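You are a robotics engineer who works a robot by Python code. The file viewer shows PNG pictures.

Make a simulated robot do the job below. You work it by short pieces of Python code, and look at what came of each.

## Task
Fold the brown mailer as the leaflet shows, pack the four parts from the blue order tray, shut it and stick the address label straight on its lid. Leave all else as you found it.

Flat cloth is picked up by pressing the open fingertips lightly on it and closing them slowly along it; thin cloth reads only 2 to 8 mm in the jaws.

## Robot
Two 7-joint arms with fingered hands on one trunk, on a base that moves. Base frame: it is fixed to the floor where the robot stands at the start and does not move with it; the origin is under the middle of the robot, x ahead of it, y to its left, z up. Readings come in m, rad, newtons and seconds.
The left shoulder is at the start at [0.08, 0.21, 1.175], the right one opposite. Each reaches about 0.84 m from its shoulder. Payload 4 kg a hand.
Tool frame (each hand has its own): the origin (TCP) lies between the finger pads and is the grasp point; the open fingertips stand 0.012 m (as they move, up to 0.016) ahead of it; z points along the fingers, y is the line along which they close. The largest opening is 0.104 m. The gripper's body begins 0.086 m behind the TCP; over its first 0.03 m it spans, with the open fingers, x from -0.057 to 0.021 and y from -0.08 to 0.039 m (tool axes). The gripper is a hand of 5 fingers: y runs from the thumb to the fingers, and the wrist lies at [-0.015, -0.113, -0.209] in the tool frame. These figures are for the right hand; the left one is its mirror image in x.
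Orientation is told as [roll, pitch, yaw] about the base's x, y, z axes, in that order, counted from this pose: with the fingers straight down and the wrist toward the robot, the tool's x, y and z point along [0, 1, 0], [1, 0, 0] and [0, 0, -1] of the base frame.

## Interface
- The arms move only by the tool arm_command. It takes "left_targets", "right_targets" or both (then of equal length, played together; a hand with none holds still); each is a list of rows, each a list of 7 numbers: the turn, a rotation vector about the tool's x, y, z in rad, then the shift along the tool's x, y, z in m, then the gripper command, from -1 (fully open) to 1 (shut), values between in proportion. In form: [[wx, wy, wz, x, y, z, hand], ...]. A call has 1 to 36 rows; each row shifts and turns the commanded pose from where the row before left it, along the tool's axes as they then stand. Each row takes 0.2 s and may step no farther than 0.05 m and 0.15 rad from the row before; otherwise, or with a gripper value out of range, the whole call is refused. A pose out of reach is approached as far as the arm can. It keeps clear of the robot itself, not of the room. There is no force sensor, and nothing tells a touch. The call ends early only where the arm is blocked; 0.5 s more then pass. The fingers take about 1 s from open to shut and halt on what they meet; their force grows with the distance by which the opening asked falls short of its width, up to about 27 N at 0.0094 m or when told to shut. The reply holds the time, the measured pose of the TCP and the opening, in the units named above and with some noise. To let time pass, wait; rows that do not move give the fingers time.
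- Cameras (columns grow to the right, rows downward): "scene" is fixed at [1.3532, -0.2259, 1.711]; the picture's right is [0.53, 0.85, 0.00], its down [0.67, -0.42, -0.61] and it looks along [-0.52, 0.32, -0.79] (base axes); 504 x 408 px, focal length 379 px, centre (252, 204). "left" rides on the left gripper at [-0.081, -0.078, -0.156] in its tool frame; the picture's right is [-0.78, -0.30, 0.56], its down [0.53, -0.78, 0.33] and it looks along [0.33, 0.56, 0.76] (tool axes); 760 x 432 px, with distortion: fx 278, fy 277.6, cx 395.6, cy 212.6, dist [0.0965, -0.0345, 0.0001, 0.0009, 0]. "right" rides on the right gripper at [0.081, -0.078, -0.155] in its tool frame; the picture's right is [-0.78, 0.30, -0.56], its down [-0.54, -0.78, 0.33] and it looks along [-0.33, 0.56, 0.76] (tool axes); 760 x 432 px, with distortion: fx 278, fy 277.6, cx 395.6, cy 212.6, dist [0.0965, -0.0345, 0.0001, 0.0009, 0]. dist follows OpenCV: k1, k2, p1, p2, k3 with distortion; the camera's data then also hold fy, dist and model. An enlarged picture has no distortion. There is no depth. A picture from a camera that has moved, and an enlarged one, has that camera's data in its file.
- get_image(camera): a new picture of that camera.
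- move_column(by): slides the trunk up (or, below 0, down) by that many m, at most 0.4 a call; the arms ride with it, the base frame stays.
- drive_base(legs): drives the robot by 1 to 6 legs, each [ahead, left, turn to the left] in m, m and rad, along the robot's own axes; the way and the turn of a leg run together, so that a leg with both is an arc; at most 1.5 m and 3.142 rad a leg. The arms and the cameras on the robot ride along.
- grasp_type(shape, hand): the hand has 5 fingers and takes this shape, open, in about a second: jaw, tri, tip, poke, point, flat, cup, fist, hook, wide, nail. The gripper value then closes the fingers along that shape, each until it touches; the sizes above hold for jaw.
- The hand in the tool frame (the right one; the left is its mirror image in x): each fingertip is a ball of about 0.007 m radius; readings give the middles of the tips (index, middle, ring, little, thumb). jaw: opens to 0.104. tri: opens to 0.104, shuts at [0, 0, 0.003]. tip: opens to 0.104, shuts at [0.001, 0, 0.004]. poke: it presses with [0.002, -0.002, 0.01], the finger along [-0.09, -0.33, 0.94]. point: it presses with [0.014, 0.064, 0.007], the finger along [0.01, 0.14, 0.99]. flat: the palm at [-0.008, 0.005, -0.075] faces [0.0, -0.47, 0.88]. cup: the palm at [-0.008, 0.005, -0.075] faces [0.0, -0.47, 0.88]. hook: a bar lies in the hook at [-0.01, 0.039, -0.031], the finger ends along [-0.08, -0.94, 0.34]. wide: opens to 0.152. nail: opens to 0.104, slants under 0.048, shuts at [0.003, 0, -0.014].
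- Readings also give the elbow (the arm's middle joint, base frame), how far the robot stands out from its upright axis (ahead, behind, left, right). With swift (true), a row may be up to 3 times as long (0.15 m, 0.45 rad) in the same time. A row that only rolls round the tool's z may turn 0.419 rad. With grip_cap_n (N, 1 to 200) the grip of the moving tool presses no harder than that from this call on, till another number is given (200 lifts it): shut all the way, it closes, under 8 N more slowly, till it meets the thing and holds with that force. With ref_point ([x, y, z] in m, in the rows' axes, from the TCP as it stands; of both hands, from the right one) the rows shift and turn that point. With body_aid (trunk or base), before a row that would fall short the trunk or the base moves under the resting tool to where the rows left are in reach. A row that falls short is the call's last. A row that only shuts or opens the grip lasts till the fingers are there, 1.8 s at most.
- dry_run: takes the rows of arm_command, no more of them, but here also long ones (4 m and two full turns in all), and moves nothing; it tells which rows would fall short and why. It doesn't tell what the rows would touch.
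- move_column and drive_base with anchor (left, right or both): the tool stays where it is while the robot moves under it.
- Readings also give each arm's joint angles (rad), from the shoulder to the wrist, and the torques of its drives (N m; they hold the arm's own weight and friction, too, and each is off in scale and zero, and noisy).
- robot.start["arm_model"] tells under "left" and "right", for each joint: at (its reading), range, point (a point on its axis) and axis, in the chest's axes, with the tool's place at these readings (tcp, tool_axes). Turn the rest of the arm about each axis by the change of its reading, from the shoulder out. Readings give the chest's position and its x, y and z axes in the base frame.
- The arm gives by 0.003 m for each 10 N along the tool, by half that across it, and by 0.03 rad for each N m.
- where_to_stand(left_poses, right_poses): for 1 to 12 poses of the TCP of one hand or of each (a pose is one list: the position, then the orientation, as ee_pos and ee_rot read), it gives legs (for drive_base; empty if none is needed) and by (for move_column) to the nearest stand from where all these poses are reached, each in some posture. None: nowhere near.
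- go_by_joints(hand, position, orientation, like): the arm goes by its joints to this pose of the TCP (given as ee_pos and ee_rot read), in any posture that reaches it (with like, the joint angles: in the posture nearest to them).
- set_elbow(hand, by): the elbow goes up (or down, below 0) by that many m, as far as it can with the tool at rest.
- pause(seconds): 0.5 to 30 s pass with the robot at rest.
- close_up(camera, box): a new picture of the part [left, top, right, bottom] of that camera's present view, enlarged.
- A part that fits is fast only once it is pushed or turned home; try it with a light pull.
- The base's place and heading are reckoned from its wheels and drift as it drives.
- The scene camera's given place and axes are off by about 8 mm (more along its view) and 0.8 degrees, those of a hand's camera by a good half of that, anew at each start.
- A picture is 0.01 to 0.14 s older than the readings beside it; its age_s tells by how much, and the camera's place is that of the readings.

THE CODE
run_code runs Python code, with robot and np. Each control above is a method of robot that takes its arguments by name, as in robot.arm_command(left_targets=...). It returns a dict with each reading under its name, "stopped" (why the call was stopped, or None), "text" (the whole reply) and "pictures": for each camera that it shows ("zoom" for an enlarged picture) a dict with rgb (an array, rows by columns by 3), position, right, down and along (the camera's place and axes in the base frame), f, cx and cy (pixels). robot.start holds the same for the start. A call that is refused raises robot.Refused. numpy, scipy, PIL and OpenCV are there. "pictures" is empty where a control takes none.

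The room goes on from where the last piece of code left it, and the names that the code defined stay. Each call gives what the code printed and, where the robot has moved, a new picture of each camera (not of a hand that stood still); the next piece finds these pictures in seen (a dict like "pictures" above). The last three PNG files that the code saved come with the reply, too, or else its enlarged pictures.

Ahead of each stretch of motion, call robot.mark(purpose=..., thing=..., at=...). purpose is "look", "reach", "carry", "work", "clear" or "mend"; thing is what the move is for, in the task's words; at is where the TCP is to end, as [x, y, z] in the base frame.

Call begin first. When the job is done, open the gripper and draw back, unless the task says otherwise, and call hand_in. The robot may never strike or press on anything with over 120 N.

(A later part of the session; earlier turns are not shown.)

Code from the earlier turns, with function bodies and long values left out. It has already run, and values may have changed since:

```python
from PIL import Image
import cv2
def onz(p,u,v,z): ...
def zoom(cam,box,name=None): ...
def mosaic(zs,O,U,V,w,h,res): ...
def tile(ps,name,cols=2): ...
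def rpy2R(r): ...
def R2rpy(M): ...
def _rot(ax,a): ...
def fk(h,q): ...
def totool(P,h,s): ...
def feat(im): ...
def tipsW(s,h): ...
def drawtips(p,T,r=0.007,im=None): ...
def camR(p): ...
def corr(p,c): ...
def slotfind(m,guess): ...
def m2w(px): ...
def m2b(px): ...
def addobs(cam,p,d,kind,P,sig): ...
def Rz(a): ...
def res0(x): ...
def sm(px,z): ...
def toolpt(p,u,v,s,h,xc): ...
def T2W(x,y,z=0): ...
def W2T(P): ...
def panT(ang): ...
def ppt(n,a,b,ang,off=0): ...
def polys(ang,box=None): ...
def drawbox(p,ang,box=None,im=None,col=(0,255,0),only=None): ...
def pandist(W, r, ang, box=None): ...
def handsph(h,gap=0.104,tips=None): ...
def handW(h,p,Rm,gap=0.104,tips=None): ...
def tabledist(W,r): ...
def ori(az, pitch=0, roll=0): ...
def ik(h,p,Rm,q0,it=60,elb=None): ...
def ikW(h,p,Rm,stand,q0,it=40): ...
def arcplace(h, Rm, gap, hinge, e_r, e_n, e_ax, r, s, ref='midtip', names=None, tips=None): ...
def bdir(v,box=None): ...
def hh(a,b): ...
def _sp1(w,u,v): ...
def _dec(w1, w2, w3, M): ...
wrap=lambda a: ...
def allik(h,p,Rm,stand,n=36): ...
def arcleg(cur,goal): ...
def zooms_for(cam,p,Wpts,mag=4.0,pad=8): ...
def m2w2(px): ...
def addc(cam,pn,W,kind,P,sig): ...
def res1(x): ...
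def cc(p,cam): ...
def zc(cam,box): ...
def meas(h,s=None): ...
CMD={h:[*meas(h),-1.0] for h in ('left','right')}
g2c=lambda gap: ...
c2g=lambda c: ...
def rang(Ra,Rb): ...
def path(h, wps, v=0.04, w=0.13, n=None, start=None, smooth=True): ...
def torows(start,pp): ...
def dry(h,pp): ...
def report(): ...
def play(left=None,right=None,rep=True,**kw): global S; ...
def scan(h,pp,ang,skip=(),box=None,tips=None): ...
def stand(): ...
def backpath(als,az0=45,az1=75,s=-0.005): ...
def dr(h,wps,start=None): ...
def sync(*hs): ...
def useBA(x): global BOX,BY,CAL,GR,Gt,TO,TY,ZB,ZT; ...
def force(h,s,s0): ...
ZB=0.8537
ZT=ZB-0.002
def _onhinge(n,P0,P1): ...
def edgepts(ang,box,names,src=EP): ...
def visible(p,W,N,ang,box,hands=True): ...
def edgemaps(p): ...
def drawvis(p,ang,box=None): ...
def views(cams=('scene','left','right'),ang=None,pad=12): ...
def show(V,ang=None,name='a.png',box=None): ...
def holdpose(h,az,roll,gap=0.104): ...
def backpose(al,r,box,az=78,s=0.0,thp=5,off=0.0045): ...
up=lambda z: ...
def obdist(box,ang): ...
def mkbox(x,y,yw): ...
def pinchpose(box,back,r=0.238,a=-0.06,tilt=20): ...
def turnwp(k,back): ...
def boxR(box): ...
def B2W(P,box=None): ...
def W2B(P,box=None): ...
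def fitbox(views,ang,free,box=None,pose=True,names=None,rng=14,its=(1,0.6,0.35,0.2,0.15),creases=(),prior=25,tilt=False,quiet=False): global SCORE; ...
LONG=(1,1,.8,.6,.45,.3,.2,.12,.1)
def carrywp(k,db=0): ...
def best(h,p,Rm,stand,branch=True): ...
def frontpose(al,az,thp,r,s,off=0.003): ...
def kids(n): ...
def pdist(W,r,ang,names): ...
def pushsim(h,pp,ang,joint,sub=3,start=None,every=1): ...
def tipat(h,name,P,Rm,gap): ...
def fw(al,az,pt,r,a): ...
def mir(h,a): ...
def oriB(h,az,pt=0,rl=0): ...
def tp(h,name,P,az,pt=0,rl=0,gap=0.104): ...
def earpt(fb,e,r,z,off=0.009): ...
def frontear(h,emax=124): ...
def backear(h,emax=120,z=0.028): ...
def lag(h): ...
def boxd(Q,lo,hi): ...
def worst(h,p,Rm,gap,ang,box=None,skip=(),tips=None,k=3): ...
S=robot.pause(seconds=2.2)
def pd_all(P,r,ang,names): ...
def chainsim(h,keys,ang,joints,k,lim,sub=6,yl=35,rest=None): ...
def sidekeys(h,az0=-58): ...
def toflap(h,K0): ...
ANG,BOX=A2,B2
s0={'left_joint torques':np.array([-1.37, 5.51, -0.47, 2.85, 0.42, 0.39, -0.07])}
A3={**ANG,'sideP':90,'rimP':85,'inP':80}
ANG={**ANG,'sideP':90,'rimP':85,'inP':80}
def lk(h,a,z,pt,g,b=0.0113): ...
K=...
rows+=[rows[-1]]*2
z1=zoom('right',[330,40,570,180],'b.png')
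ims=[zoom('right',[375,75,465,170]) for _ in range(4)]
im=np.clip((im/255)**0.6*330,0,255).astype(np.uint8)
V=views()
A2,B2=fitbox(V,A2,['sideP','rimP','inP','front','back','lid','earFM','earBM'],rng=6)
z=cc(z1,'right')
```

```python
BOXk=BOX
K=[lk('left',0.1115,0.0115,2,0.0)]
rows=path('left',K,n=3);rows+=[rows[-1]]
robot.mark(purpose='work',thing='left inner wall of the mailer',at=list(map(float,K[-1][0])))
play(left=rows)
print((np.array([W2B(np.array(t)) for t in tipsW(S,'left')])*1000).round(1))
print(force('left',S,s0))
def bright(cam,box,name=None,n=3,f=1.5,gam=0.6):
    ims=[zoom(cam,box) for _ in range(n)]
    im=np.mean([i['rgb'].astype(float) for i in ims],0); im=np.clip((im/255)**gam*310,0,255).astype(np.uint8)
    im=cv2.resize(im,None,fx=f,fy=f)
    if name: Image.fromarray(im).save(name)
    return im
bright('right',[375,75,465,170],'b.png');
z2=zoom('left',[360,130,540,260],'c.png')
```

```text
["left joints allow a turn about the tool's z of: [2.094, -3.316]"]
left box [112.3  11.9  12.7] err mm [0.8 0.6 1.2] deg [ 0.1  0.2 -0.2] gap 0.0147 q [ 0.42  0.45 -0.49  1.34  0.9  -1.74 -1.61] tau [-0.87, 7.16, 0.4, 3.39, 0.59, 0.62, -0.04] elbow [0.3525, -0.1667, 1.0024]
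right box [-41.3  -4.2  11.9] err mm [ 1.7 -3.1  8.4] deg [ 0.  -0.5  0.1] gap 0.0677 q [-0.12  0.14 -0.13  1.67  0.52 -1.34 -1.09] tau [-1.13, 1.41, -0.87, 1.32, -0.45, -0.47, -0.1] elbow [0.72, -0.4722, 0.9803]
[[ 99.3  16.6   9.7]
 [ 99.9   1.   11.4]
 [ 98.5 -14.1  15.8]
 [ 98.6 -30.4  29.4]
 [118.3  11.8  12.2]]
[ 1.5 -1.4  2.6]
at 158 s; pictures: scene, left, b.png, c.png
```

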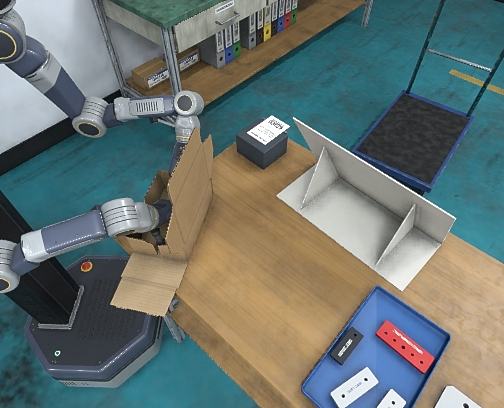

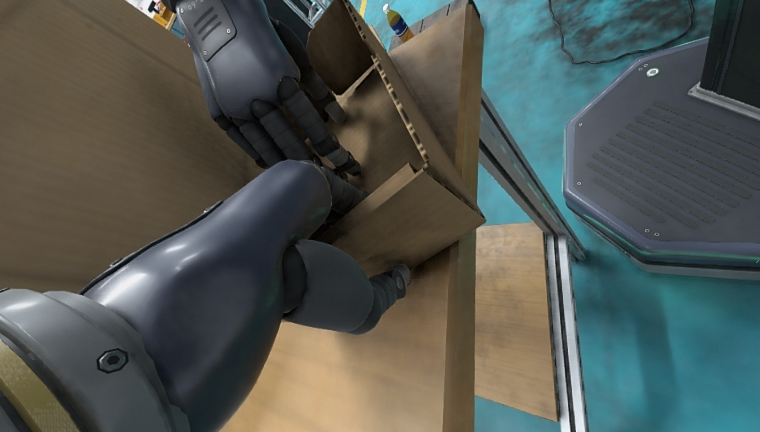

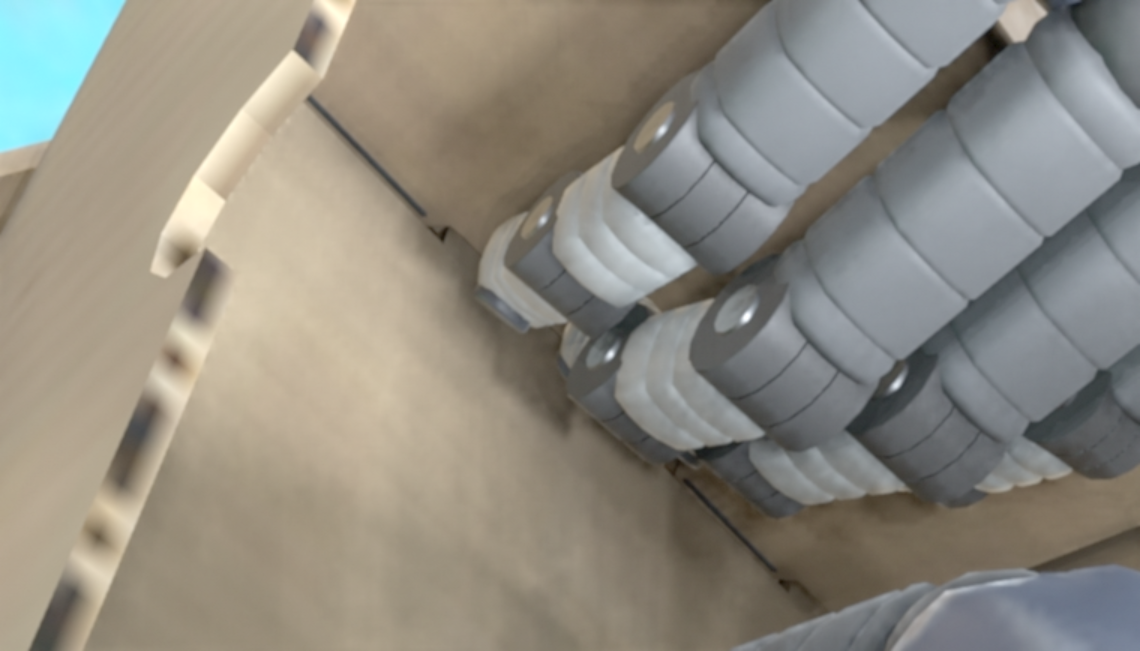

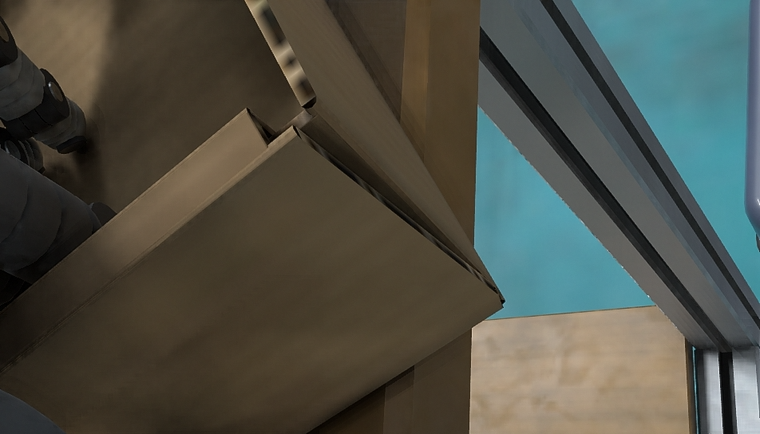

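```python
BOX=B2 if False else BOX
K=[lk('left',0.110,0.015,2,0.036),lk('left',0.109,0.05,2,0.04),lk('left',0.107,0.098,2,0.05)]
sync('left')
rows=path('left',K[:1],n=2)+path('left',K[1:],v=0.03,start=K[0])
robot.mark(purpose='clear',thing='left side wall of the mailer',at=list(map(float,K[-1][0])))
play(left=rows)
bright('right',[375,5,555,170],'b.png');
V=views()
A2={**ANG,'inP':95,'rimP':85,'sideP':90}
A2,B2=fitbox(V,A2,['sideP','rimP','inP','front','back','lid','earFM','earBM'],rng=6)
show(V,A2,box=B2)
```

```text
["left joints allow a turn about the tool's z of: [2.269, -2.793]"]
left box [108.3  10.5  92.9] err mm [ 1.3 -0.8 -5.1] deg [-0.1  0.2 -0. ] gap 0.0485 q [ 0.41  0.55 -0.48  1.5   0.99 -1.89 -1.4 ] tau [-0.88, 9.7, 1.46, 4.48, 1.02, 0.57, -0.03] elbow [0.3571, -0.1379, 1.0135]
right box [-41.3  -4.5  11.9] err mm [ 1.7 -3.4  8.4] deg [ 0.  -0.5  0.1] gap 0.0676 q [-0.12  0.14 -0.14  1.67  0.52 -1.34 -1.08] tau [-0.8, 1.54, -0.67, 1.27, -0.58, -0.25, -0.16] elbow [0.72, -0.4722, 0.9803]
dpose mm [-2.1  0.5] dyaw 0.32  {'sideP': 86.9, 'rimP': 81.6, 'inP': 95.0, 'front': 86.8, 'back': 90.0, 'lid': 2.7, 'earFM': 87.7, 'earBM': 91.6} score 0.82 619
at 159 s; pictures: scene, left, b.png, a.png
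```

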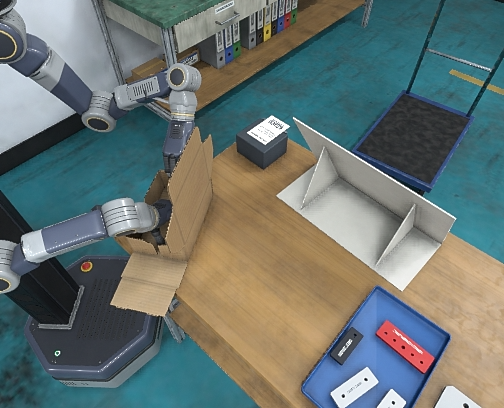

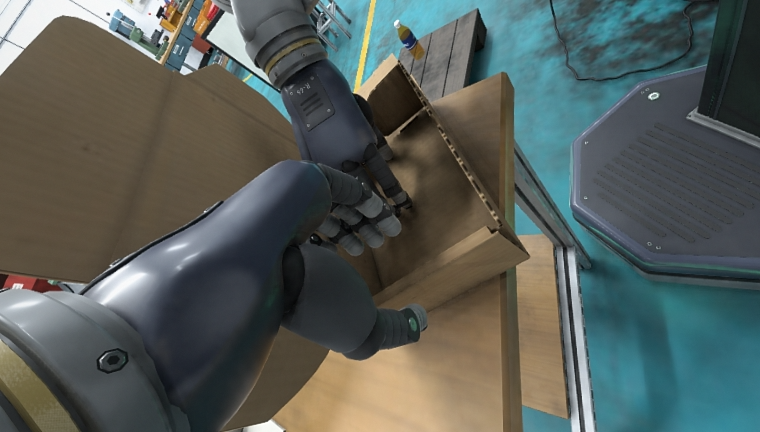

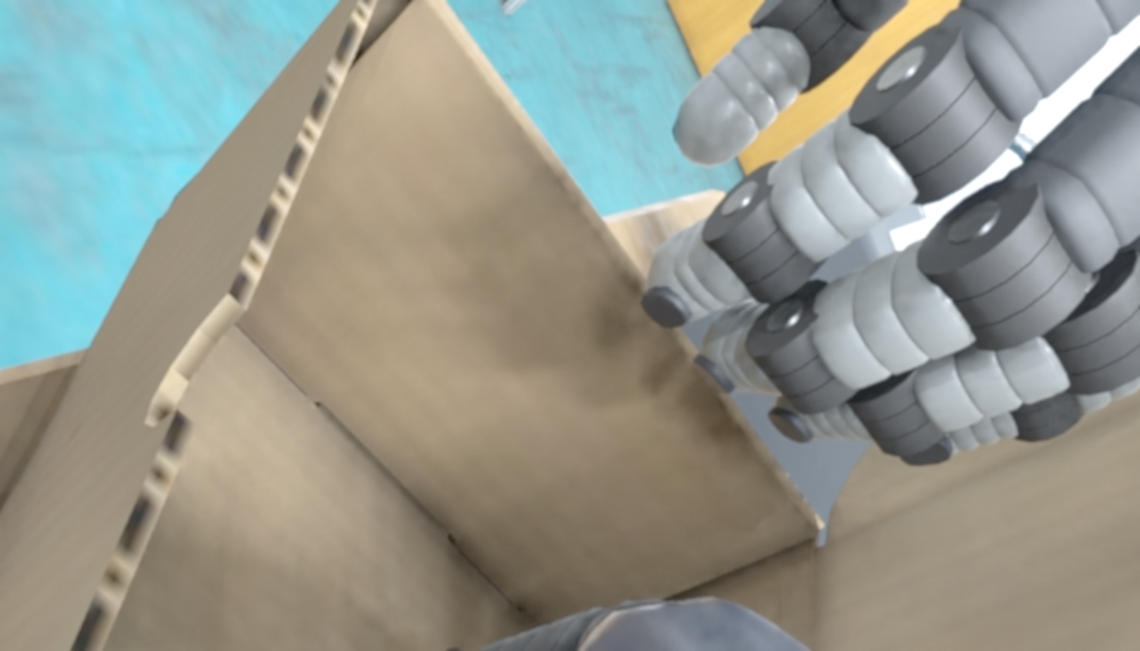

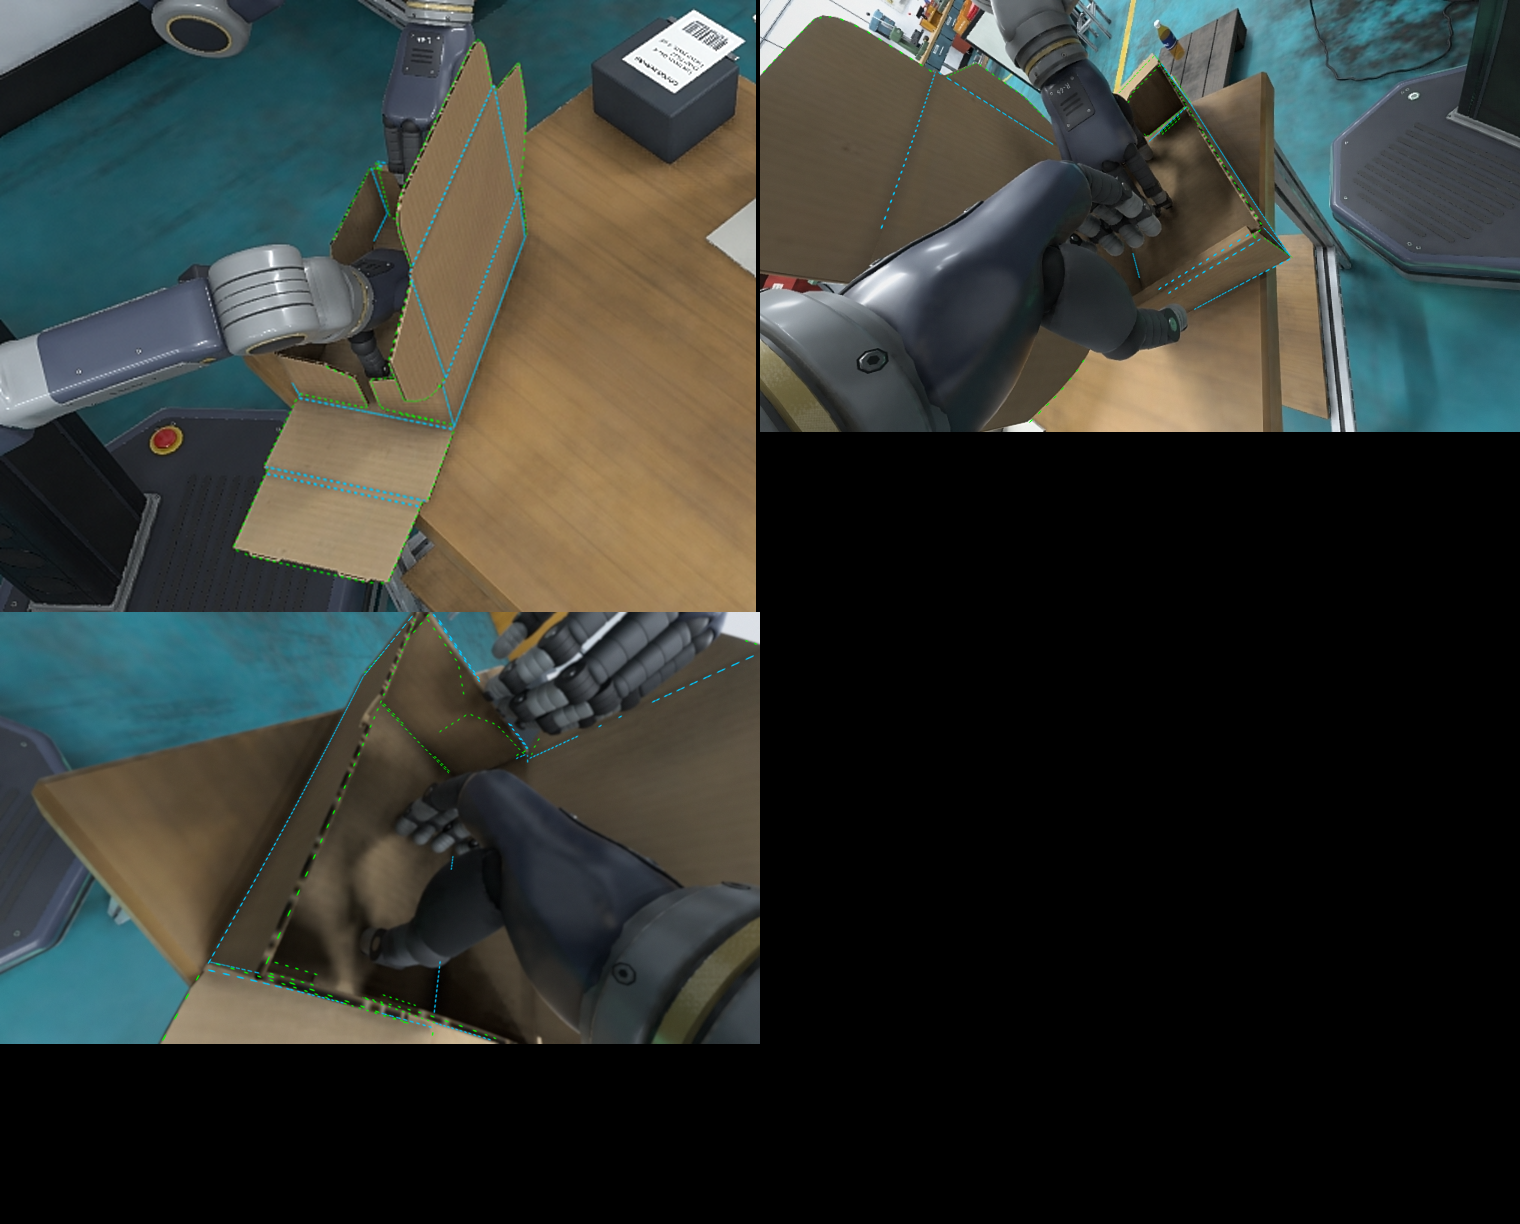

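```python
ANG={**A2,'sideP':89,'rimP':88,'inP':93,'back':91,'lid':1.5}
BOX={'p':(BOXk['p']*0.6+B2['p']*0.4),'yaw':BOXk['yaw']*0.6+B2['yaw']*0.4}
BY=np.degrees(BOX['yaw'])
print('table corner in box',W2B(T2W(0,0,ZT)).round(3),W2B(T2W(0.3,0,ZT)).round(3),W2B(T2W(0,0.3,ZT)).round(3))
for az0 in (-58,-40,-20,0):
    K=sidekeys('right',az0)
    print(az0,[worst('right',k[0],k[1],c2g(k[2]),ANG,skip=('sideM','rimM','inM'),k=1)[0] for k in K[:6]])
    print(worst('right',K[0][0],K[0][1],0.104,ANG,k=3))
```

```text
table corner in box [-0.076  0.15  -0.001] [-0.222 -0.112 -0.001] [ 0.186  0.005 -0.001]
-58 [(38.1, 'table', 'idxtip'), (34.1, 'table', 'idxtip'), (44.8, 'table', 'idxtip'), (37.0, 'earFM', 'idxtip'), (29.4, 'earFM', 'idxtip'), (30.5, 'dustM', 'lit')]
[(2.9, 'inM', 'mid'), (21.9, 'rimM', 'mid'), (25.7, 'sideM', 'idx')]
-40 [(43.0, 'table', 'idxtip'), (39.3, 'table', 'idxtip'), (47.0, 'table', 'midtip'), (38.7, 'earFM', 'idxtip'), (29.4, 'earFM', 'idxtip'), (30.5, 'dustM', 'lit')]
[(2.8, 'inM', 'mid'), (25.9, 'rimM', 'mid'), (29.7, 'sideM', 'mid')]
-20 [(44.9, 'table', 'ringtip'), (39.2, 'table', 'ringtip'), (47.0, 'table', 'midtip'), (40.7, 'earFM', 'idxtip'), (29.4, 'earFM', 'idxtip'), (30.5, 'dustM', 'lit')]
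[(2.8, 'inM', 'mid'), (27.4, 'rimM', 'mid'), (31.5, 'sideM', 'mid')]
0 [(39.2, 'table', 'ringtip'), (33.5, 'table', 'ringtip'), (47.0, 'table', 'midtip'), (42.7, 'earFM', 'idxtip'), (29.4, 'earFM', 'idxtip'), (30.5, 'dustM', 'lit')]
[(2.8, 'inM', 'mid'), (28.2, 'rimM', 'mid'), (32.3, 'sideM', 'mid')]
at 159 s; pictures: none, as the robot has not moved
```

```python
def swapR(az0):
    K=sidekeys('right',az0)
    p0,R0_=meas('right')
    pre=[(p0+[0,0,0.045],R0_,g2c(0.06)),(B2W([-0.06,0.006,0.104]),oriB('right',-8,4,-7),g2c(0.06)),
         tp('right','midtip',[-0.125,0.06,0.105],az0*0.35,14,-4,0.08),tp('right','midtip',[-0.195,0.112,0.05],az0*0.65,28),tp('right','midtip',[-0.225,0.115,-0.02],az0*0.9,46),tp('right','midtip',[-0.212,0.07,-0.046],az0,55),(*K[0],0.03)]
    return pre,K
for az0 in (-58,-40,-25):
    pre,K=swapR(az0)
    rows=path('right',pre,v=0.045)
    scan('right',rows[2:],ANG)
    rows2=path('right',K[1:],v=0.035,start=rows[-1])
    print(az0,len(rows),len(rows2))
    print([best('right',k[0],k[1],stand())[:2] for k in pre+K[1:]])
    print(dr('right',(rows+rows2)[:36]))
```

```text
right 13 [((2.9, 'inM', 'mid'), 12), ((10.6, 'inM', 'ring'), 11), ((23.2, 'earFM', 'thtip'), 0)]
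-58 15 15
[(0.351, 0.96), (0.315, 0.91), (0.226, 0.66), (0.292, 0.45), (0.436, 0.5), (0.496, 0.49), (0.499, 0.46), (0.458, 0.63), (0.418, 0.71), (0.384, 0.69), (0.372, 0.61), (0.37, 0.48), (0.36, 0.59), (0.353, 0.73), (0.354, 0.8), (0.356, 0.8), (0.356, 0.77)]
every row is in reach
right 13 [((2.8, 'inM', 'mid'), 12), ((6.6, 'inM', 'mid'), 11), ((17.4, 'inM', 'ring'), 10)]
-40 15 13
[(0.351, 0.96), (0.315, 0.91), (0.243, 0.65), (0.312, 0.53), (0.452, 0.56), (0.513, 0.53), (0.519, 0.51), (0.484, 0.65), (0.443, 0.67), (0.403, 0.63), (0.372, 0.61), (0.37, 0.48), (0.36, 0.59), (0.353, 0.73), (0.354, 0.8), (0.356, 0.8), (0.356, 0.77)]
every row is in reach
right 12 [((2.8, 'inM', 'mid'), 11), ((5.7, 'inM', 'mid'), 10), ((11.3, 'inM', 'ring'), 9)]
-25 14 13
[(0.351, 0.96), (0.315, 0.91), (0.258, 0.62), (0.331, 0.48), (0.47, 0.52), (0.534, 0.49), (0.545, 0.48), (0.515, 0.55), (0.468, 0.62), (0.42, 0.61), (0.372, 0.61), (0.37, 0.48), (0.36, 0.59), (0.353, 0.73), (0.354, 0.8), (0.356, 0.8), (0.356, 0.77)]
every row is in reach
at 159 s; pictures: scene
```

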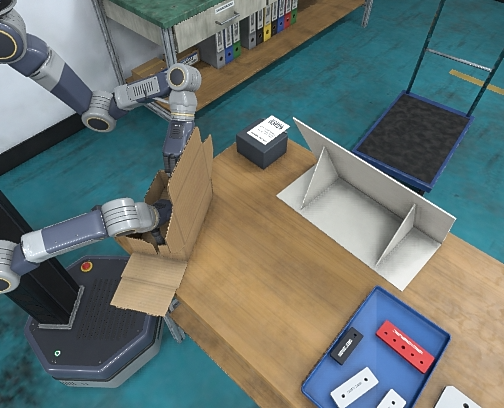

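```python
sync('left','right')
pre,KR=swapR(-55)
rr=path('right',pre,v=0.045)
Rh,hz=holdpose('left',BY+185,10,0.07)
ph=B2W([0.041,-0.004,0]);ph[2]=ZB+hz
lw=[(ph+[0,0,0.085]+bdir([0.012,0.006,0]),Rh,g2c(0.06)),(ph+[0,0,0.03],Rh,g2c(0.07)),(ph+[0,0,-0.008],Rh,g2c(0.07),0.013)]
rl=[tuple(CMD['left'])]*3+path('left',lw,v=0.03)
print(len(rr),len(rl),hz)
n=max(len(rr),len(rl));pad=lambda r,n:r+[r[-1]]*(n-len(r))
print(min(hh((a[0],a[1],c2g(a[2])),(b[0],b[1],c2g(b[2]))) for a,b in zip(pad(rl,n),pad(rr,n))))
scan('left',rl,ANG,skip=('base','table'))
scan('right',rr[2:],ANG)
print(dr('left',rl))
```

```text
15 10 0.010477125352778135
(np.float64(37.8), 'mid', 'mid')
left 10 [((12.6, 'inP', 'thtip'), 3), ((17.8, 'earBP', 'th'), 7), ((17.9, 'earBP', 'th'), 8)]
right 13 [((2.9, 'inM', 'mid'), 12), ((9.5, 'inM', 'ring'), 11), ((22.0, 'earFM', 'thtip'), 0)]
every row is in reach
at 159 s; pictures: scene
```

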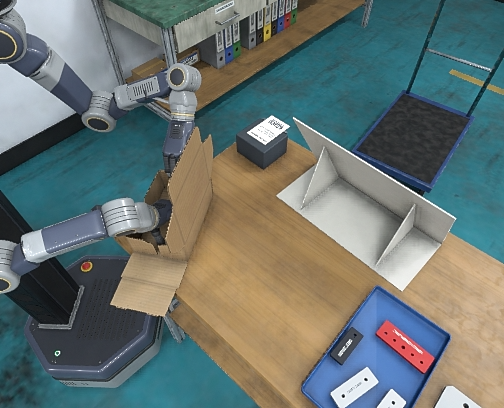

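```python
robot.mark(purpose='reach',thing='right side flap of the mailer',at=list(map(float,rr[-1][0])))
play(left=rl,right=rr)
V=views()
A2,B2=fitbox(V,ANG,['front','back','lid','earFM','earBM','sideM'],rng=8)
show(V,A2,box=B2)
```

```text
["left joints allow a turn about the tool's z of: [2.443, -3.142]", "right joints allow a turn about the tool's z of: [0.349, -0.873]"]
left box [39.4 -3.9 12.3] err mm [-1.6  0.1  8.8] deg [ 0.3 -0.   0.2] gap 0.0729 q [ 0.3   0.35 -0.55  1.47  0.82 -1.5  -1.44] tau [-1.19, 2.68, -0.87, 0.33, -0.9, 0.27, -0.08] elbow [0.3553, -0.1939, 0.9908]
right box [-220.5   62.4  -95.2] err mm [-1.   4.3 -5.9] deg [-0.1  0.7 -0.1] gap 0.0961 q [ 0.4  -0.34  0.28  0.99  2.05 -1.38 -2.57] tau [-0.4, -0.06, -0.32, 5.83, 0.72, -1.07, 0.01] elbow [0.6133, -0.5578, 1.0039]
dpose mm [-2. -1.] dyaw 0.08  {'front': 86.1, 'back': 90.6, 'lid': 2.2, 'earFM': 88.2, 'earBM': 90.1, 'sideM': 1.5} score 0.79 655
at 164 s; pictures: scene, right, left, a.png
```

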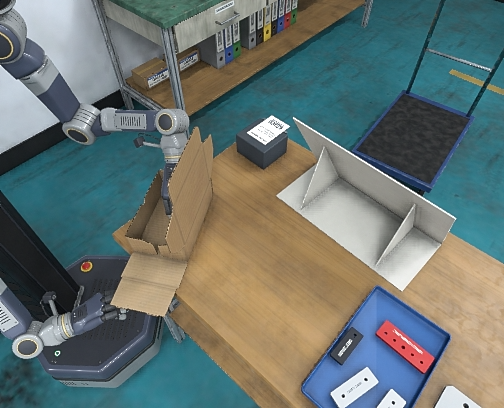

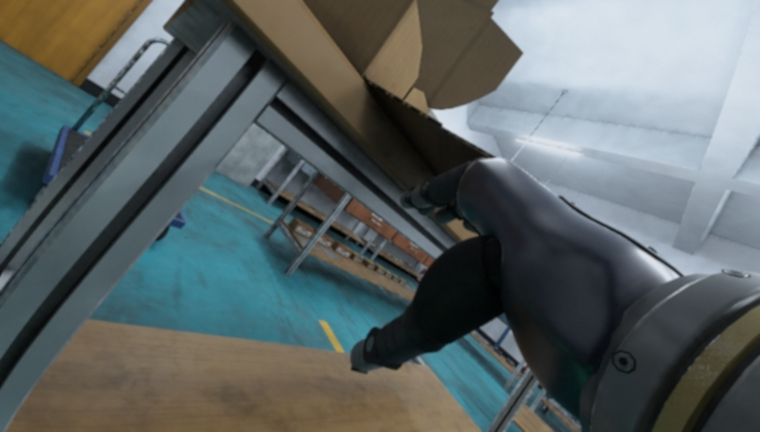

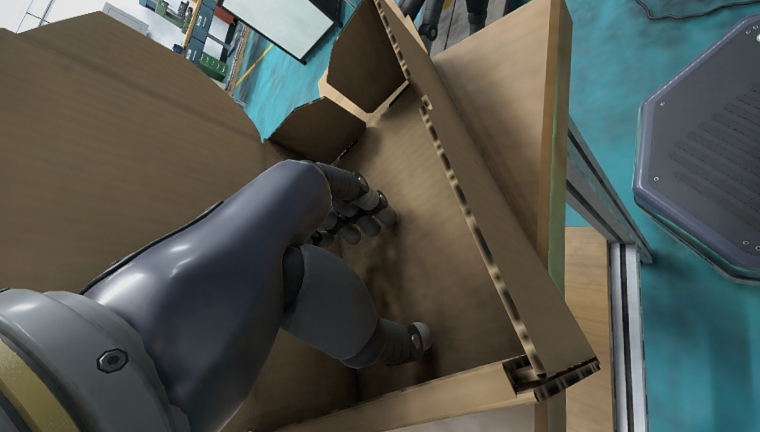

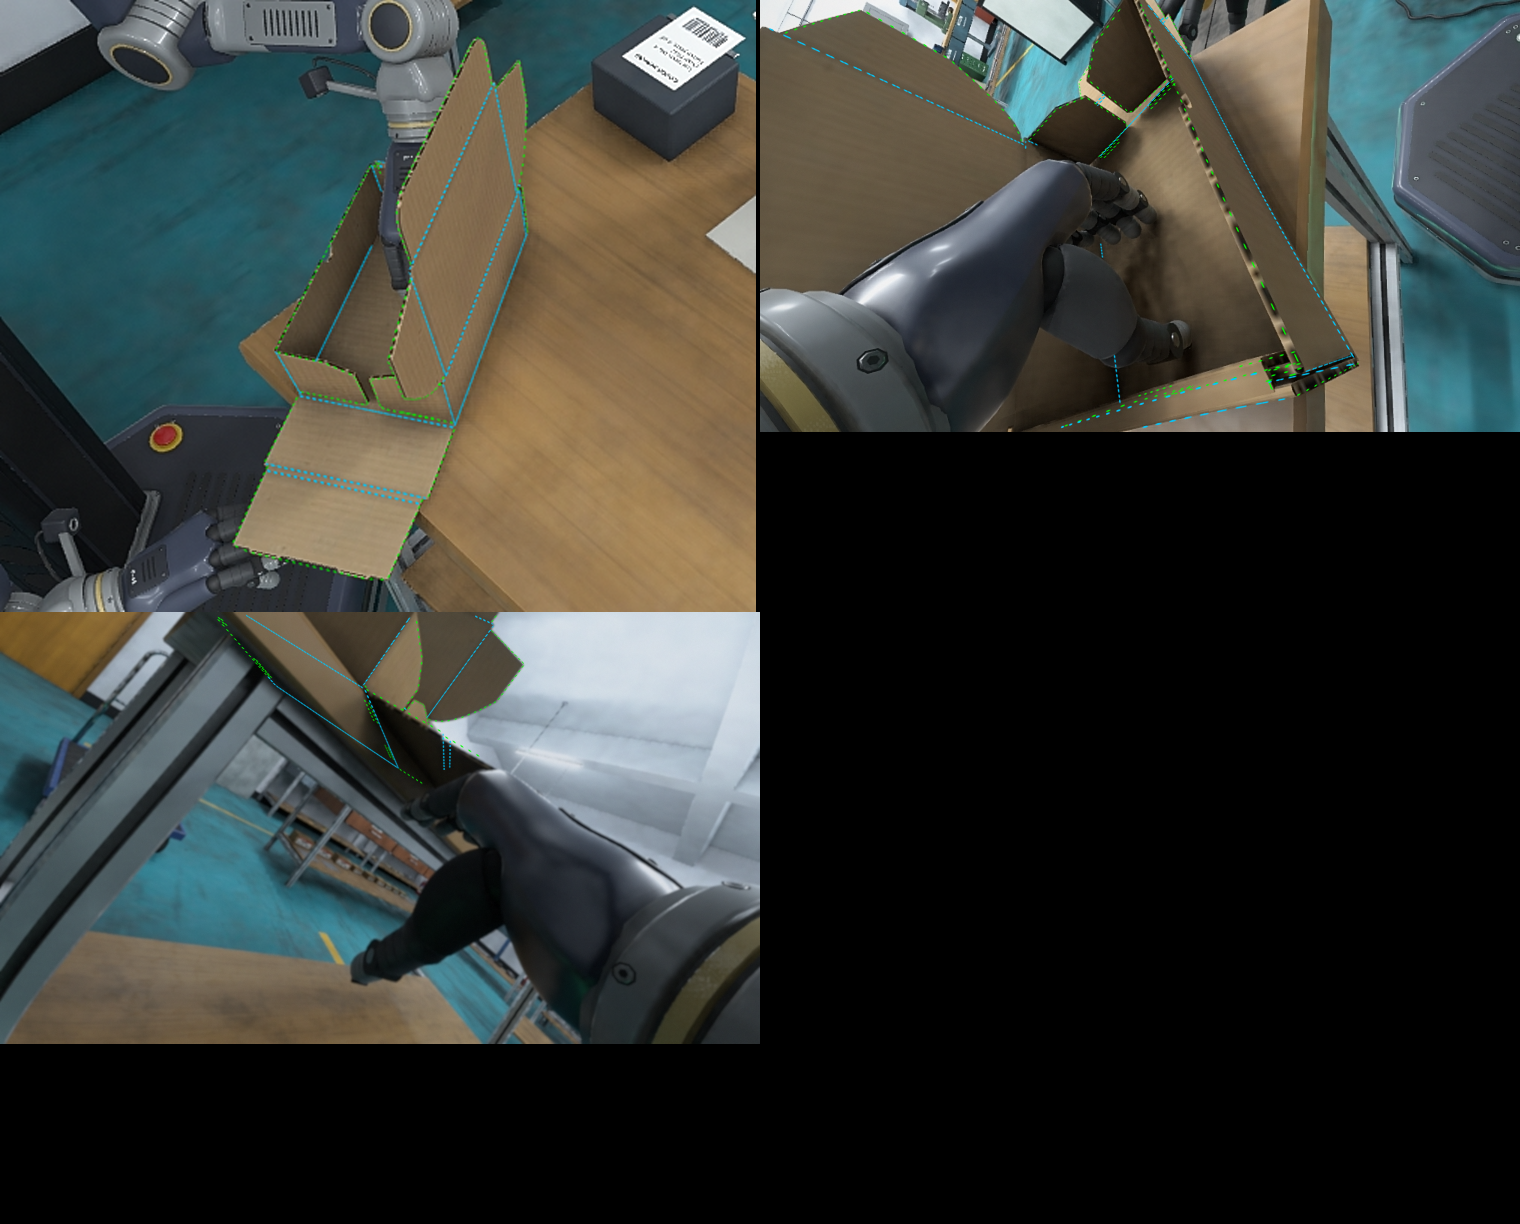

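```python
ANG=A2;BOX={'p':(BOX['p']+B2['p'])/2,'yaw':(BOX['yaw']+B2['yaw'])/2};BY=np.degrees(BOX['yaw'])
KR=sidekeys('right',-55)
rows=path('right',KR[1:4],v=0.035)
robot.mark(purpose='work',thing='right side wall of the mailer',at=list(map(float,KR[6][0])))
play(right=rows)
V=views()
A2,B2=fitbox(V,{**ANG,'sideM':66},['front','back','lid','dustM','sideM','rimM','inM'],rng=10)
show(V,A2,box=B2)
bright('left',[200,20,440,170],'b.png');
```

```text
["right joints allow a turn about the tool's z of: [1.571, -0.524]"]
left box [39.9 -3.4 11.9] err mm [-2.1  0.1  8.4] deg [0.2 0.  0.2] gap 0.0692 q [ 0.3   0.35 -0.55  1.48  0.82 -1.5  -1.44] tau [-0.76, 4.3, -0.55, -0.63, -0.88, 0.51, -0.25] elbow [0.3592, -0.1923, 0.9942]
right box [-207.    32.    33.2] err mm [-3.1  0.3 -9.6] deg [-0.3  0.3  0.1] gap 0.0953 q [ 0.05 -0.15  0.62  1.56  1.45 -1.67 -1.78] tau [-0.75, 3.17, -0.88, 6.65, 1.78, -0.47, -0.02] elbow [0.6667, -0.535, 0.985]
dpose mm [-2.   0.6] dyaw 0.58  {'front': 88.4, 'back': 89.4, 'lid': 3.6, 'dustM': 1.3, 'sideM': 67.2, 'rimM': -26.2, 'inM': 30.4} score 0.87 637
at 170 s; pictures: scene, right, a.png, b.png
```

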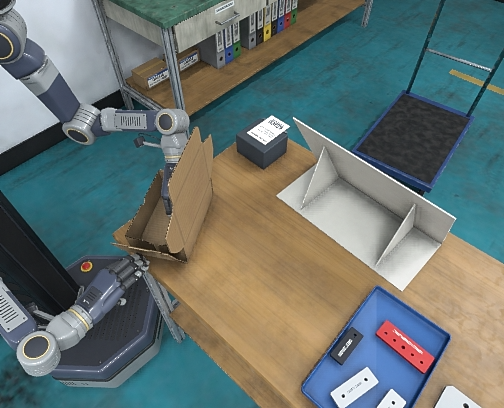

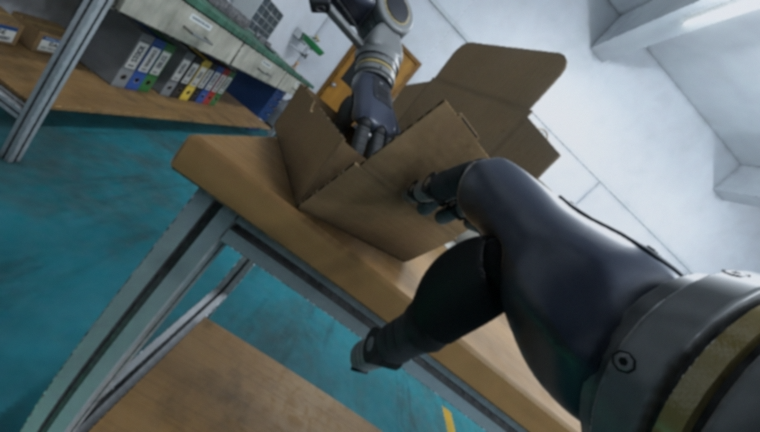

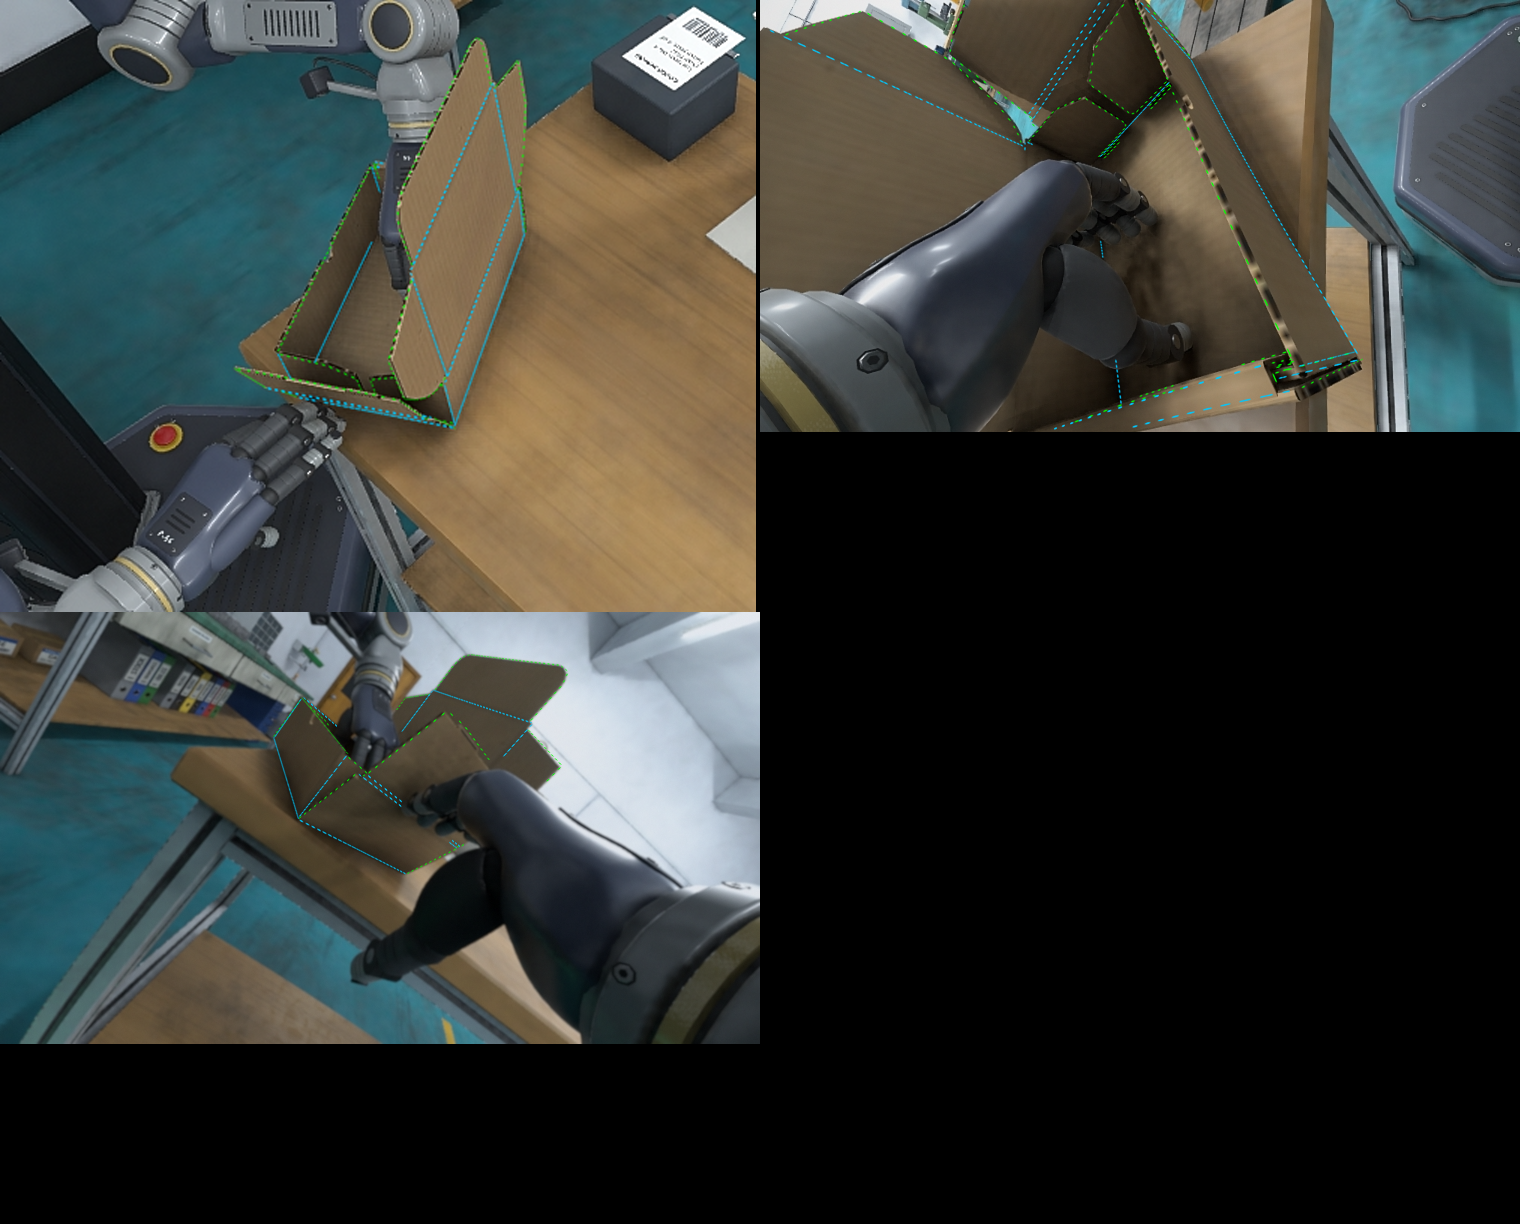

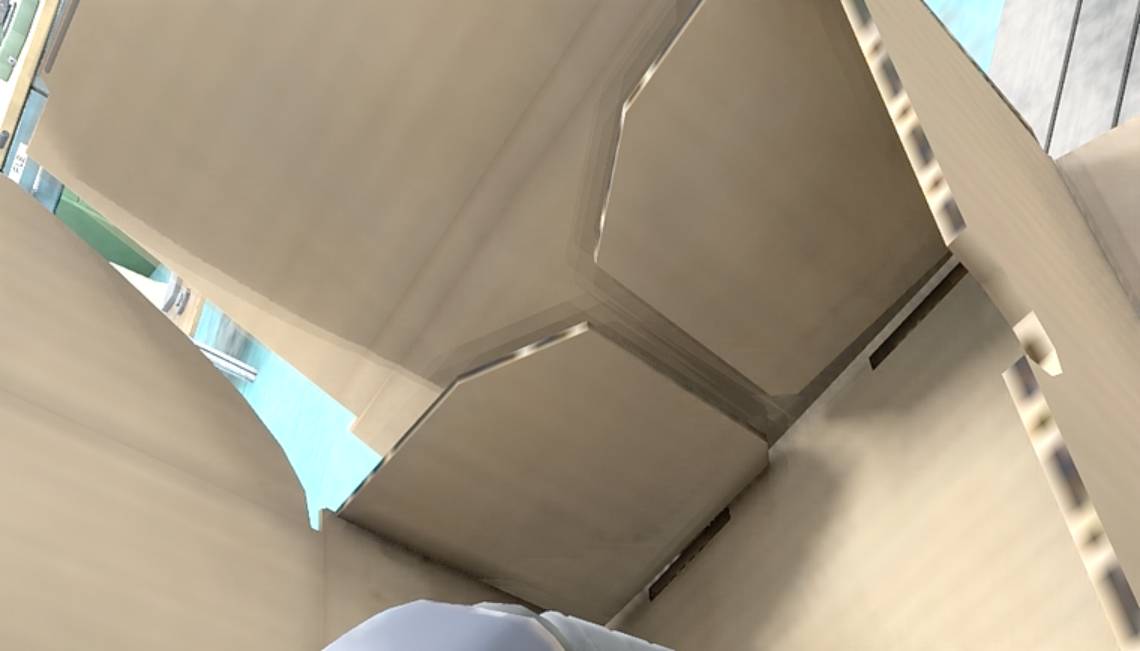

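```python
zs=zc('scene',[140,215,210,272]);zl=zc('left',[150,10,300,110]);zr=zc('right',[440,60,600,200])
tile([cv2.resize(z['rgb'],None,fx=1.3,fy=1.3) for z in (zs,zl,zr)],'a.png',2)
for z in (zs,zl,zr): print((W2B(z['position'])*1000).round())
V2=[zs,zl,zr]+V
A3,B3=fitbox(V2,{**A2,'rimM':0,'inM':3},['back','lid','dustM','sideM','inM'],rng=4,prior=10)
P=polys(A3,B3) if True else None
print({k:(np.array([(w-B3['p'])@Rz(B3['yaw']) for w in P[k]])*1000).round(1).tolist() for k in ('dustM','inM')})
```

```text
[-543. -343.  855.]
[109. 109. 149.]
[-333.  172.   90.]
dpose mm [-1.1  0.5] dyaw 0.48  {'back': 89.9, 'lid': 2.6, 'dustM': 1.3, 'sideM': 65.0, 'inM': 6.9} score 0.88 822
{'dustM': [[-105.0, -74.6, 73.6], [-114.0, -74.3, 75.6], [-128.0, -73.7, 82.6], [-141.0, -72.9, 94.5], [-155.0, -71.7, 113.5], [-167.0, -70.5, 134.5], [-167.0, -68.2, 187.4], [-105.0, -68.6, 208.5]], 'inM': [[-148.2, -71.2, 70.1], [-169.9, -68.3, 136.5], [-170.8, -51.0, 139.3], [-170.8, 51.0, 139.3], [-169.9, 68.3, 136.5], [-148.2, 71.2, 70.1]]}
at 173 s; pictures: a.png
```

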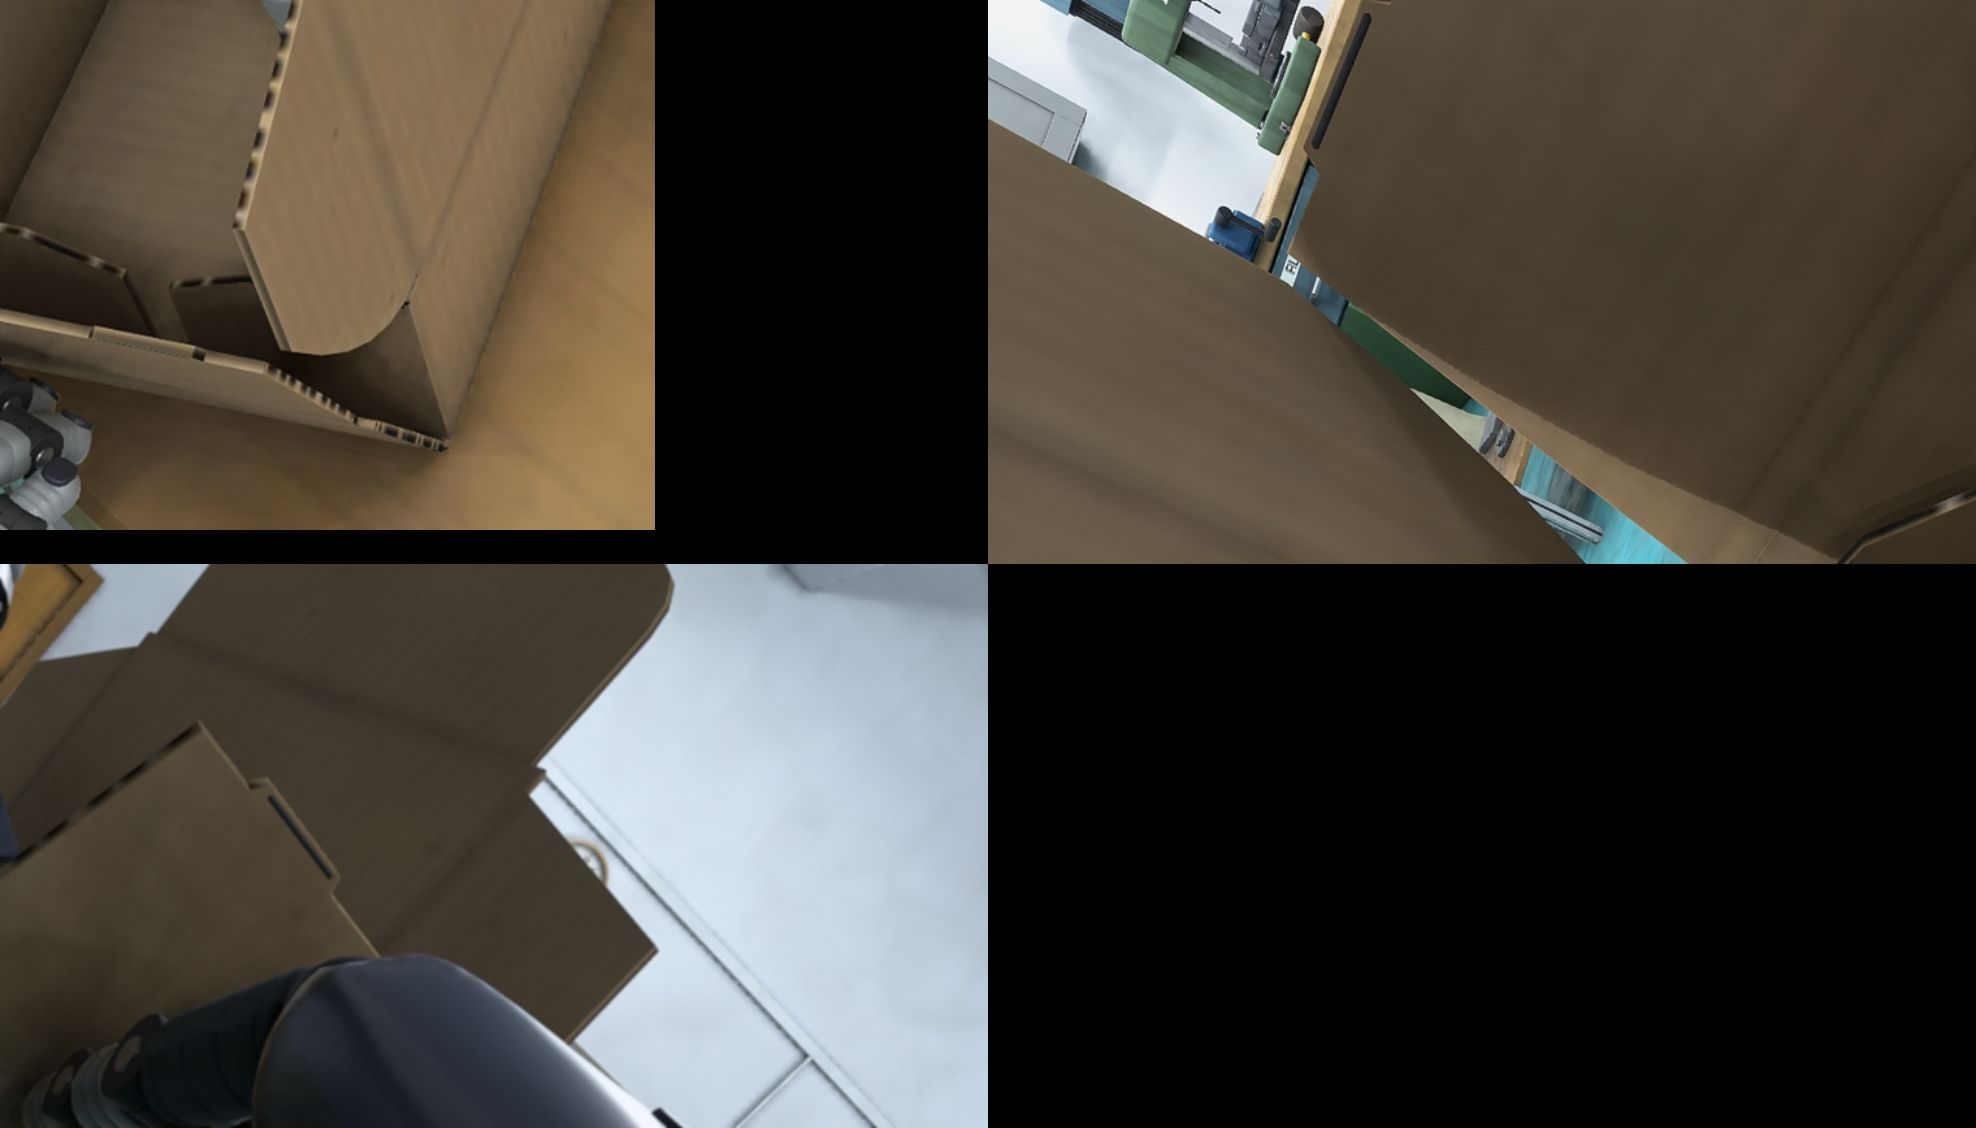

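```python
ANG=A3;BOX={'p':(BOX['p']+B3['p'])/2,'yaw':(BOX['yaw']+B3['yaw'])/2};BY=np.degrees(BOX['yaw'])
KR=sidekeys('right',-55)
rows=path('right',KR[4:6],v=0.018)
play(right=rows)
V=views()
A2,B2=fitbox(V,{**ANG,'sideM':90,'rimM':30,'inM':5},['front','back','lid','dustM','sideM','rimM','inM'],rng=14,its=LONG)
show(V,A2,box=B2)
bright('left',[200,20,440,170],'b.png');
```

```text
["right joints allow a turn about the tool's z of: [2.793, -0.524]"]
left box [40.7 -3.8 11.9] err mm [-1.9  0.2  8.4] deg [0.2 0.1 0.2] gap 0.0693 q [ 0.3   0.35 -0.55  1.47  0.82 -1.5  -1.44] tau [-0.7, 3.55, -0.17, 0.48, -1.0, 0.44, -0.28] elbow [0.3592, -0.1923, 0.9942]
right box [-131.3   15.5   74.6] err mm [-2.1  3.1 -4.3] deg [0.2 0.8 0. ] gap 0.0871 q [-0.09  0.06  0.5   1.65  1.22 -1.74 -1.56] tau [-1.13, 4.3, -0.75, 5.87, 0.58, 0.07, -0.04] elbow [0.7013, -0.4876, 0.9795]
dpose mm [-1.5  0.4] dyaw 0.27  {'front': 88.8, 'back': 90.0, 'lid': 2.2, 'dustM': -0.1, 'sideM': 90.3, 'rimM': 44.9, 'inM': -3.6} score 0.73 608
at 176 s; pictures: scene, right, a.png, b.png
```

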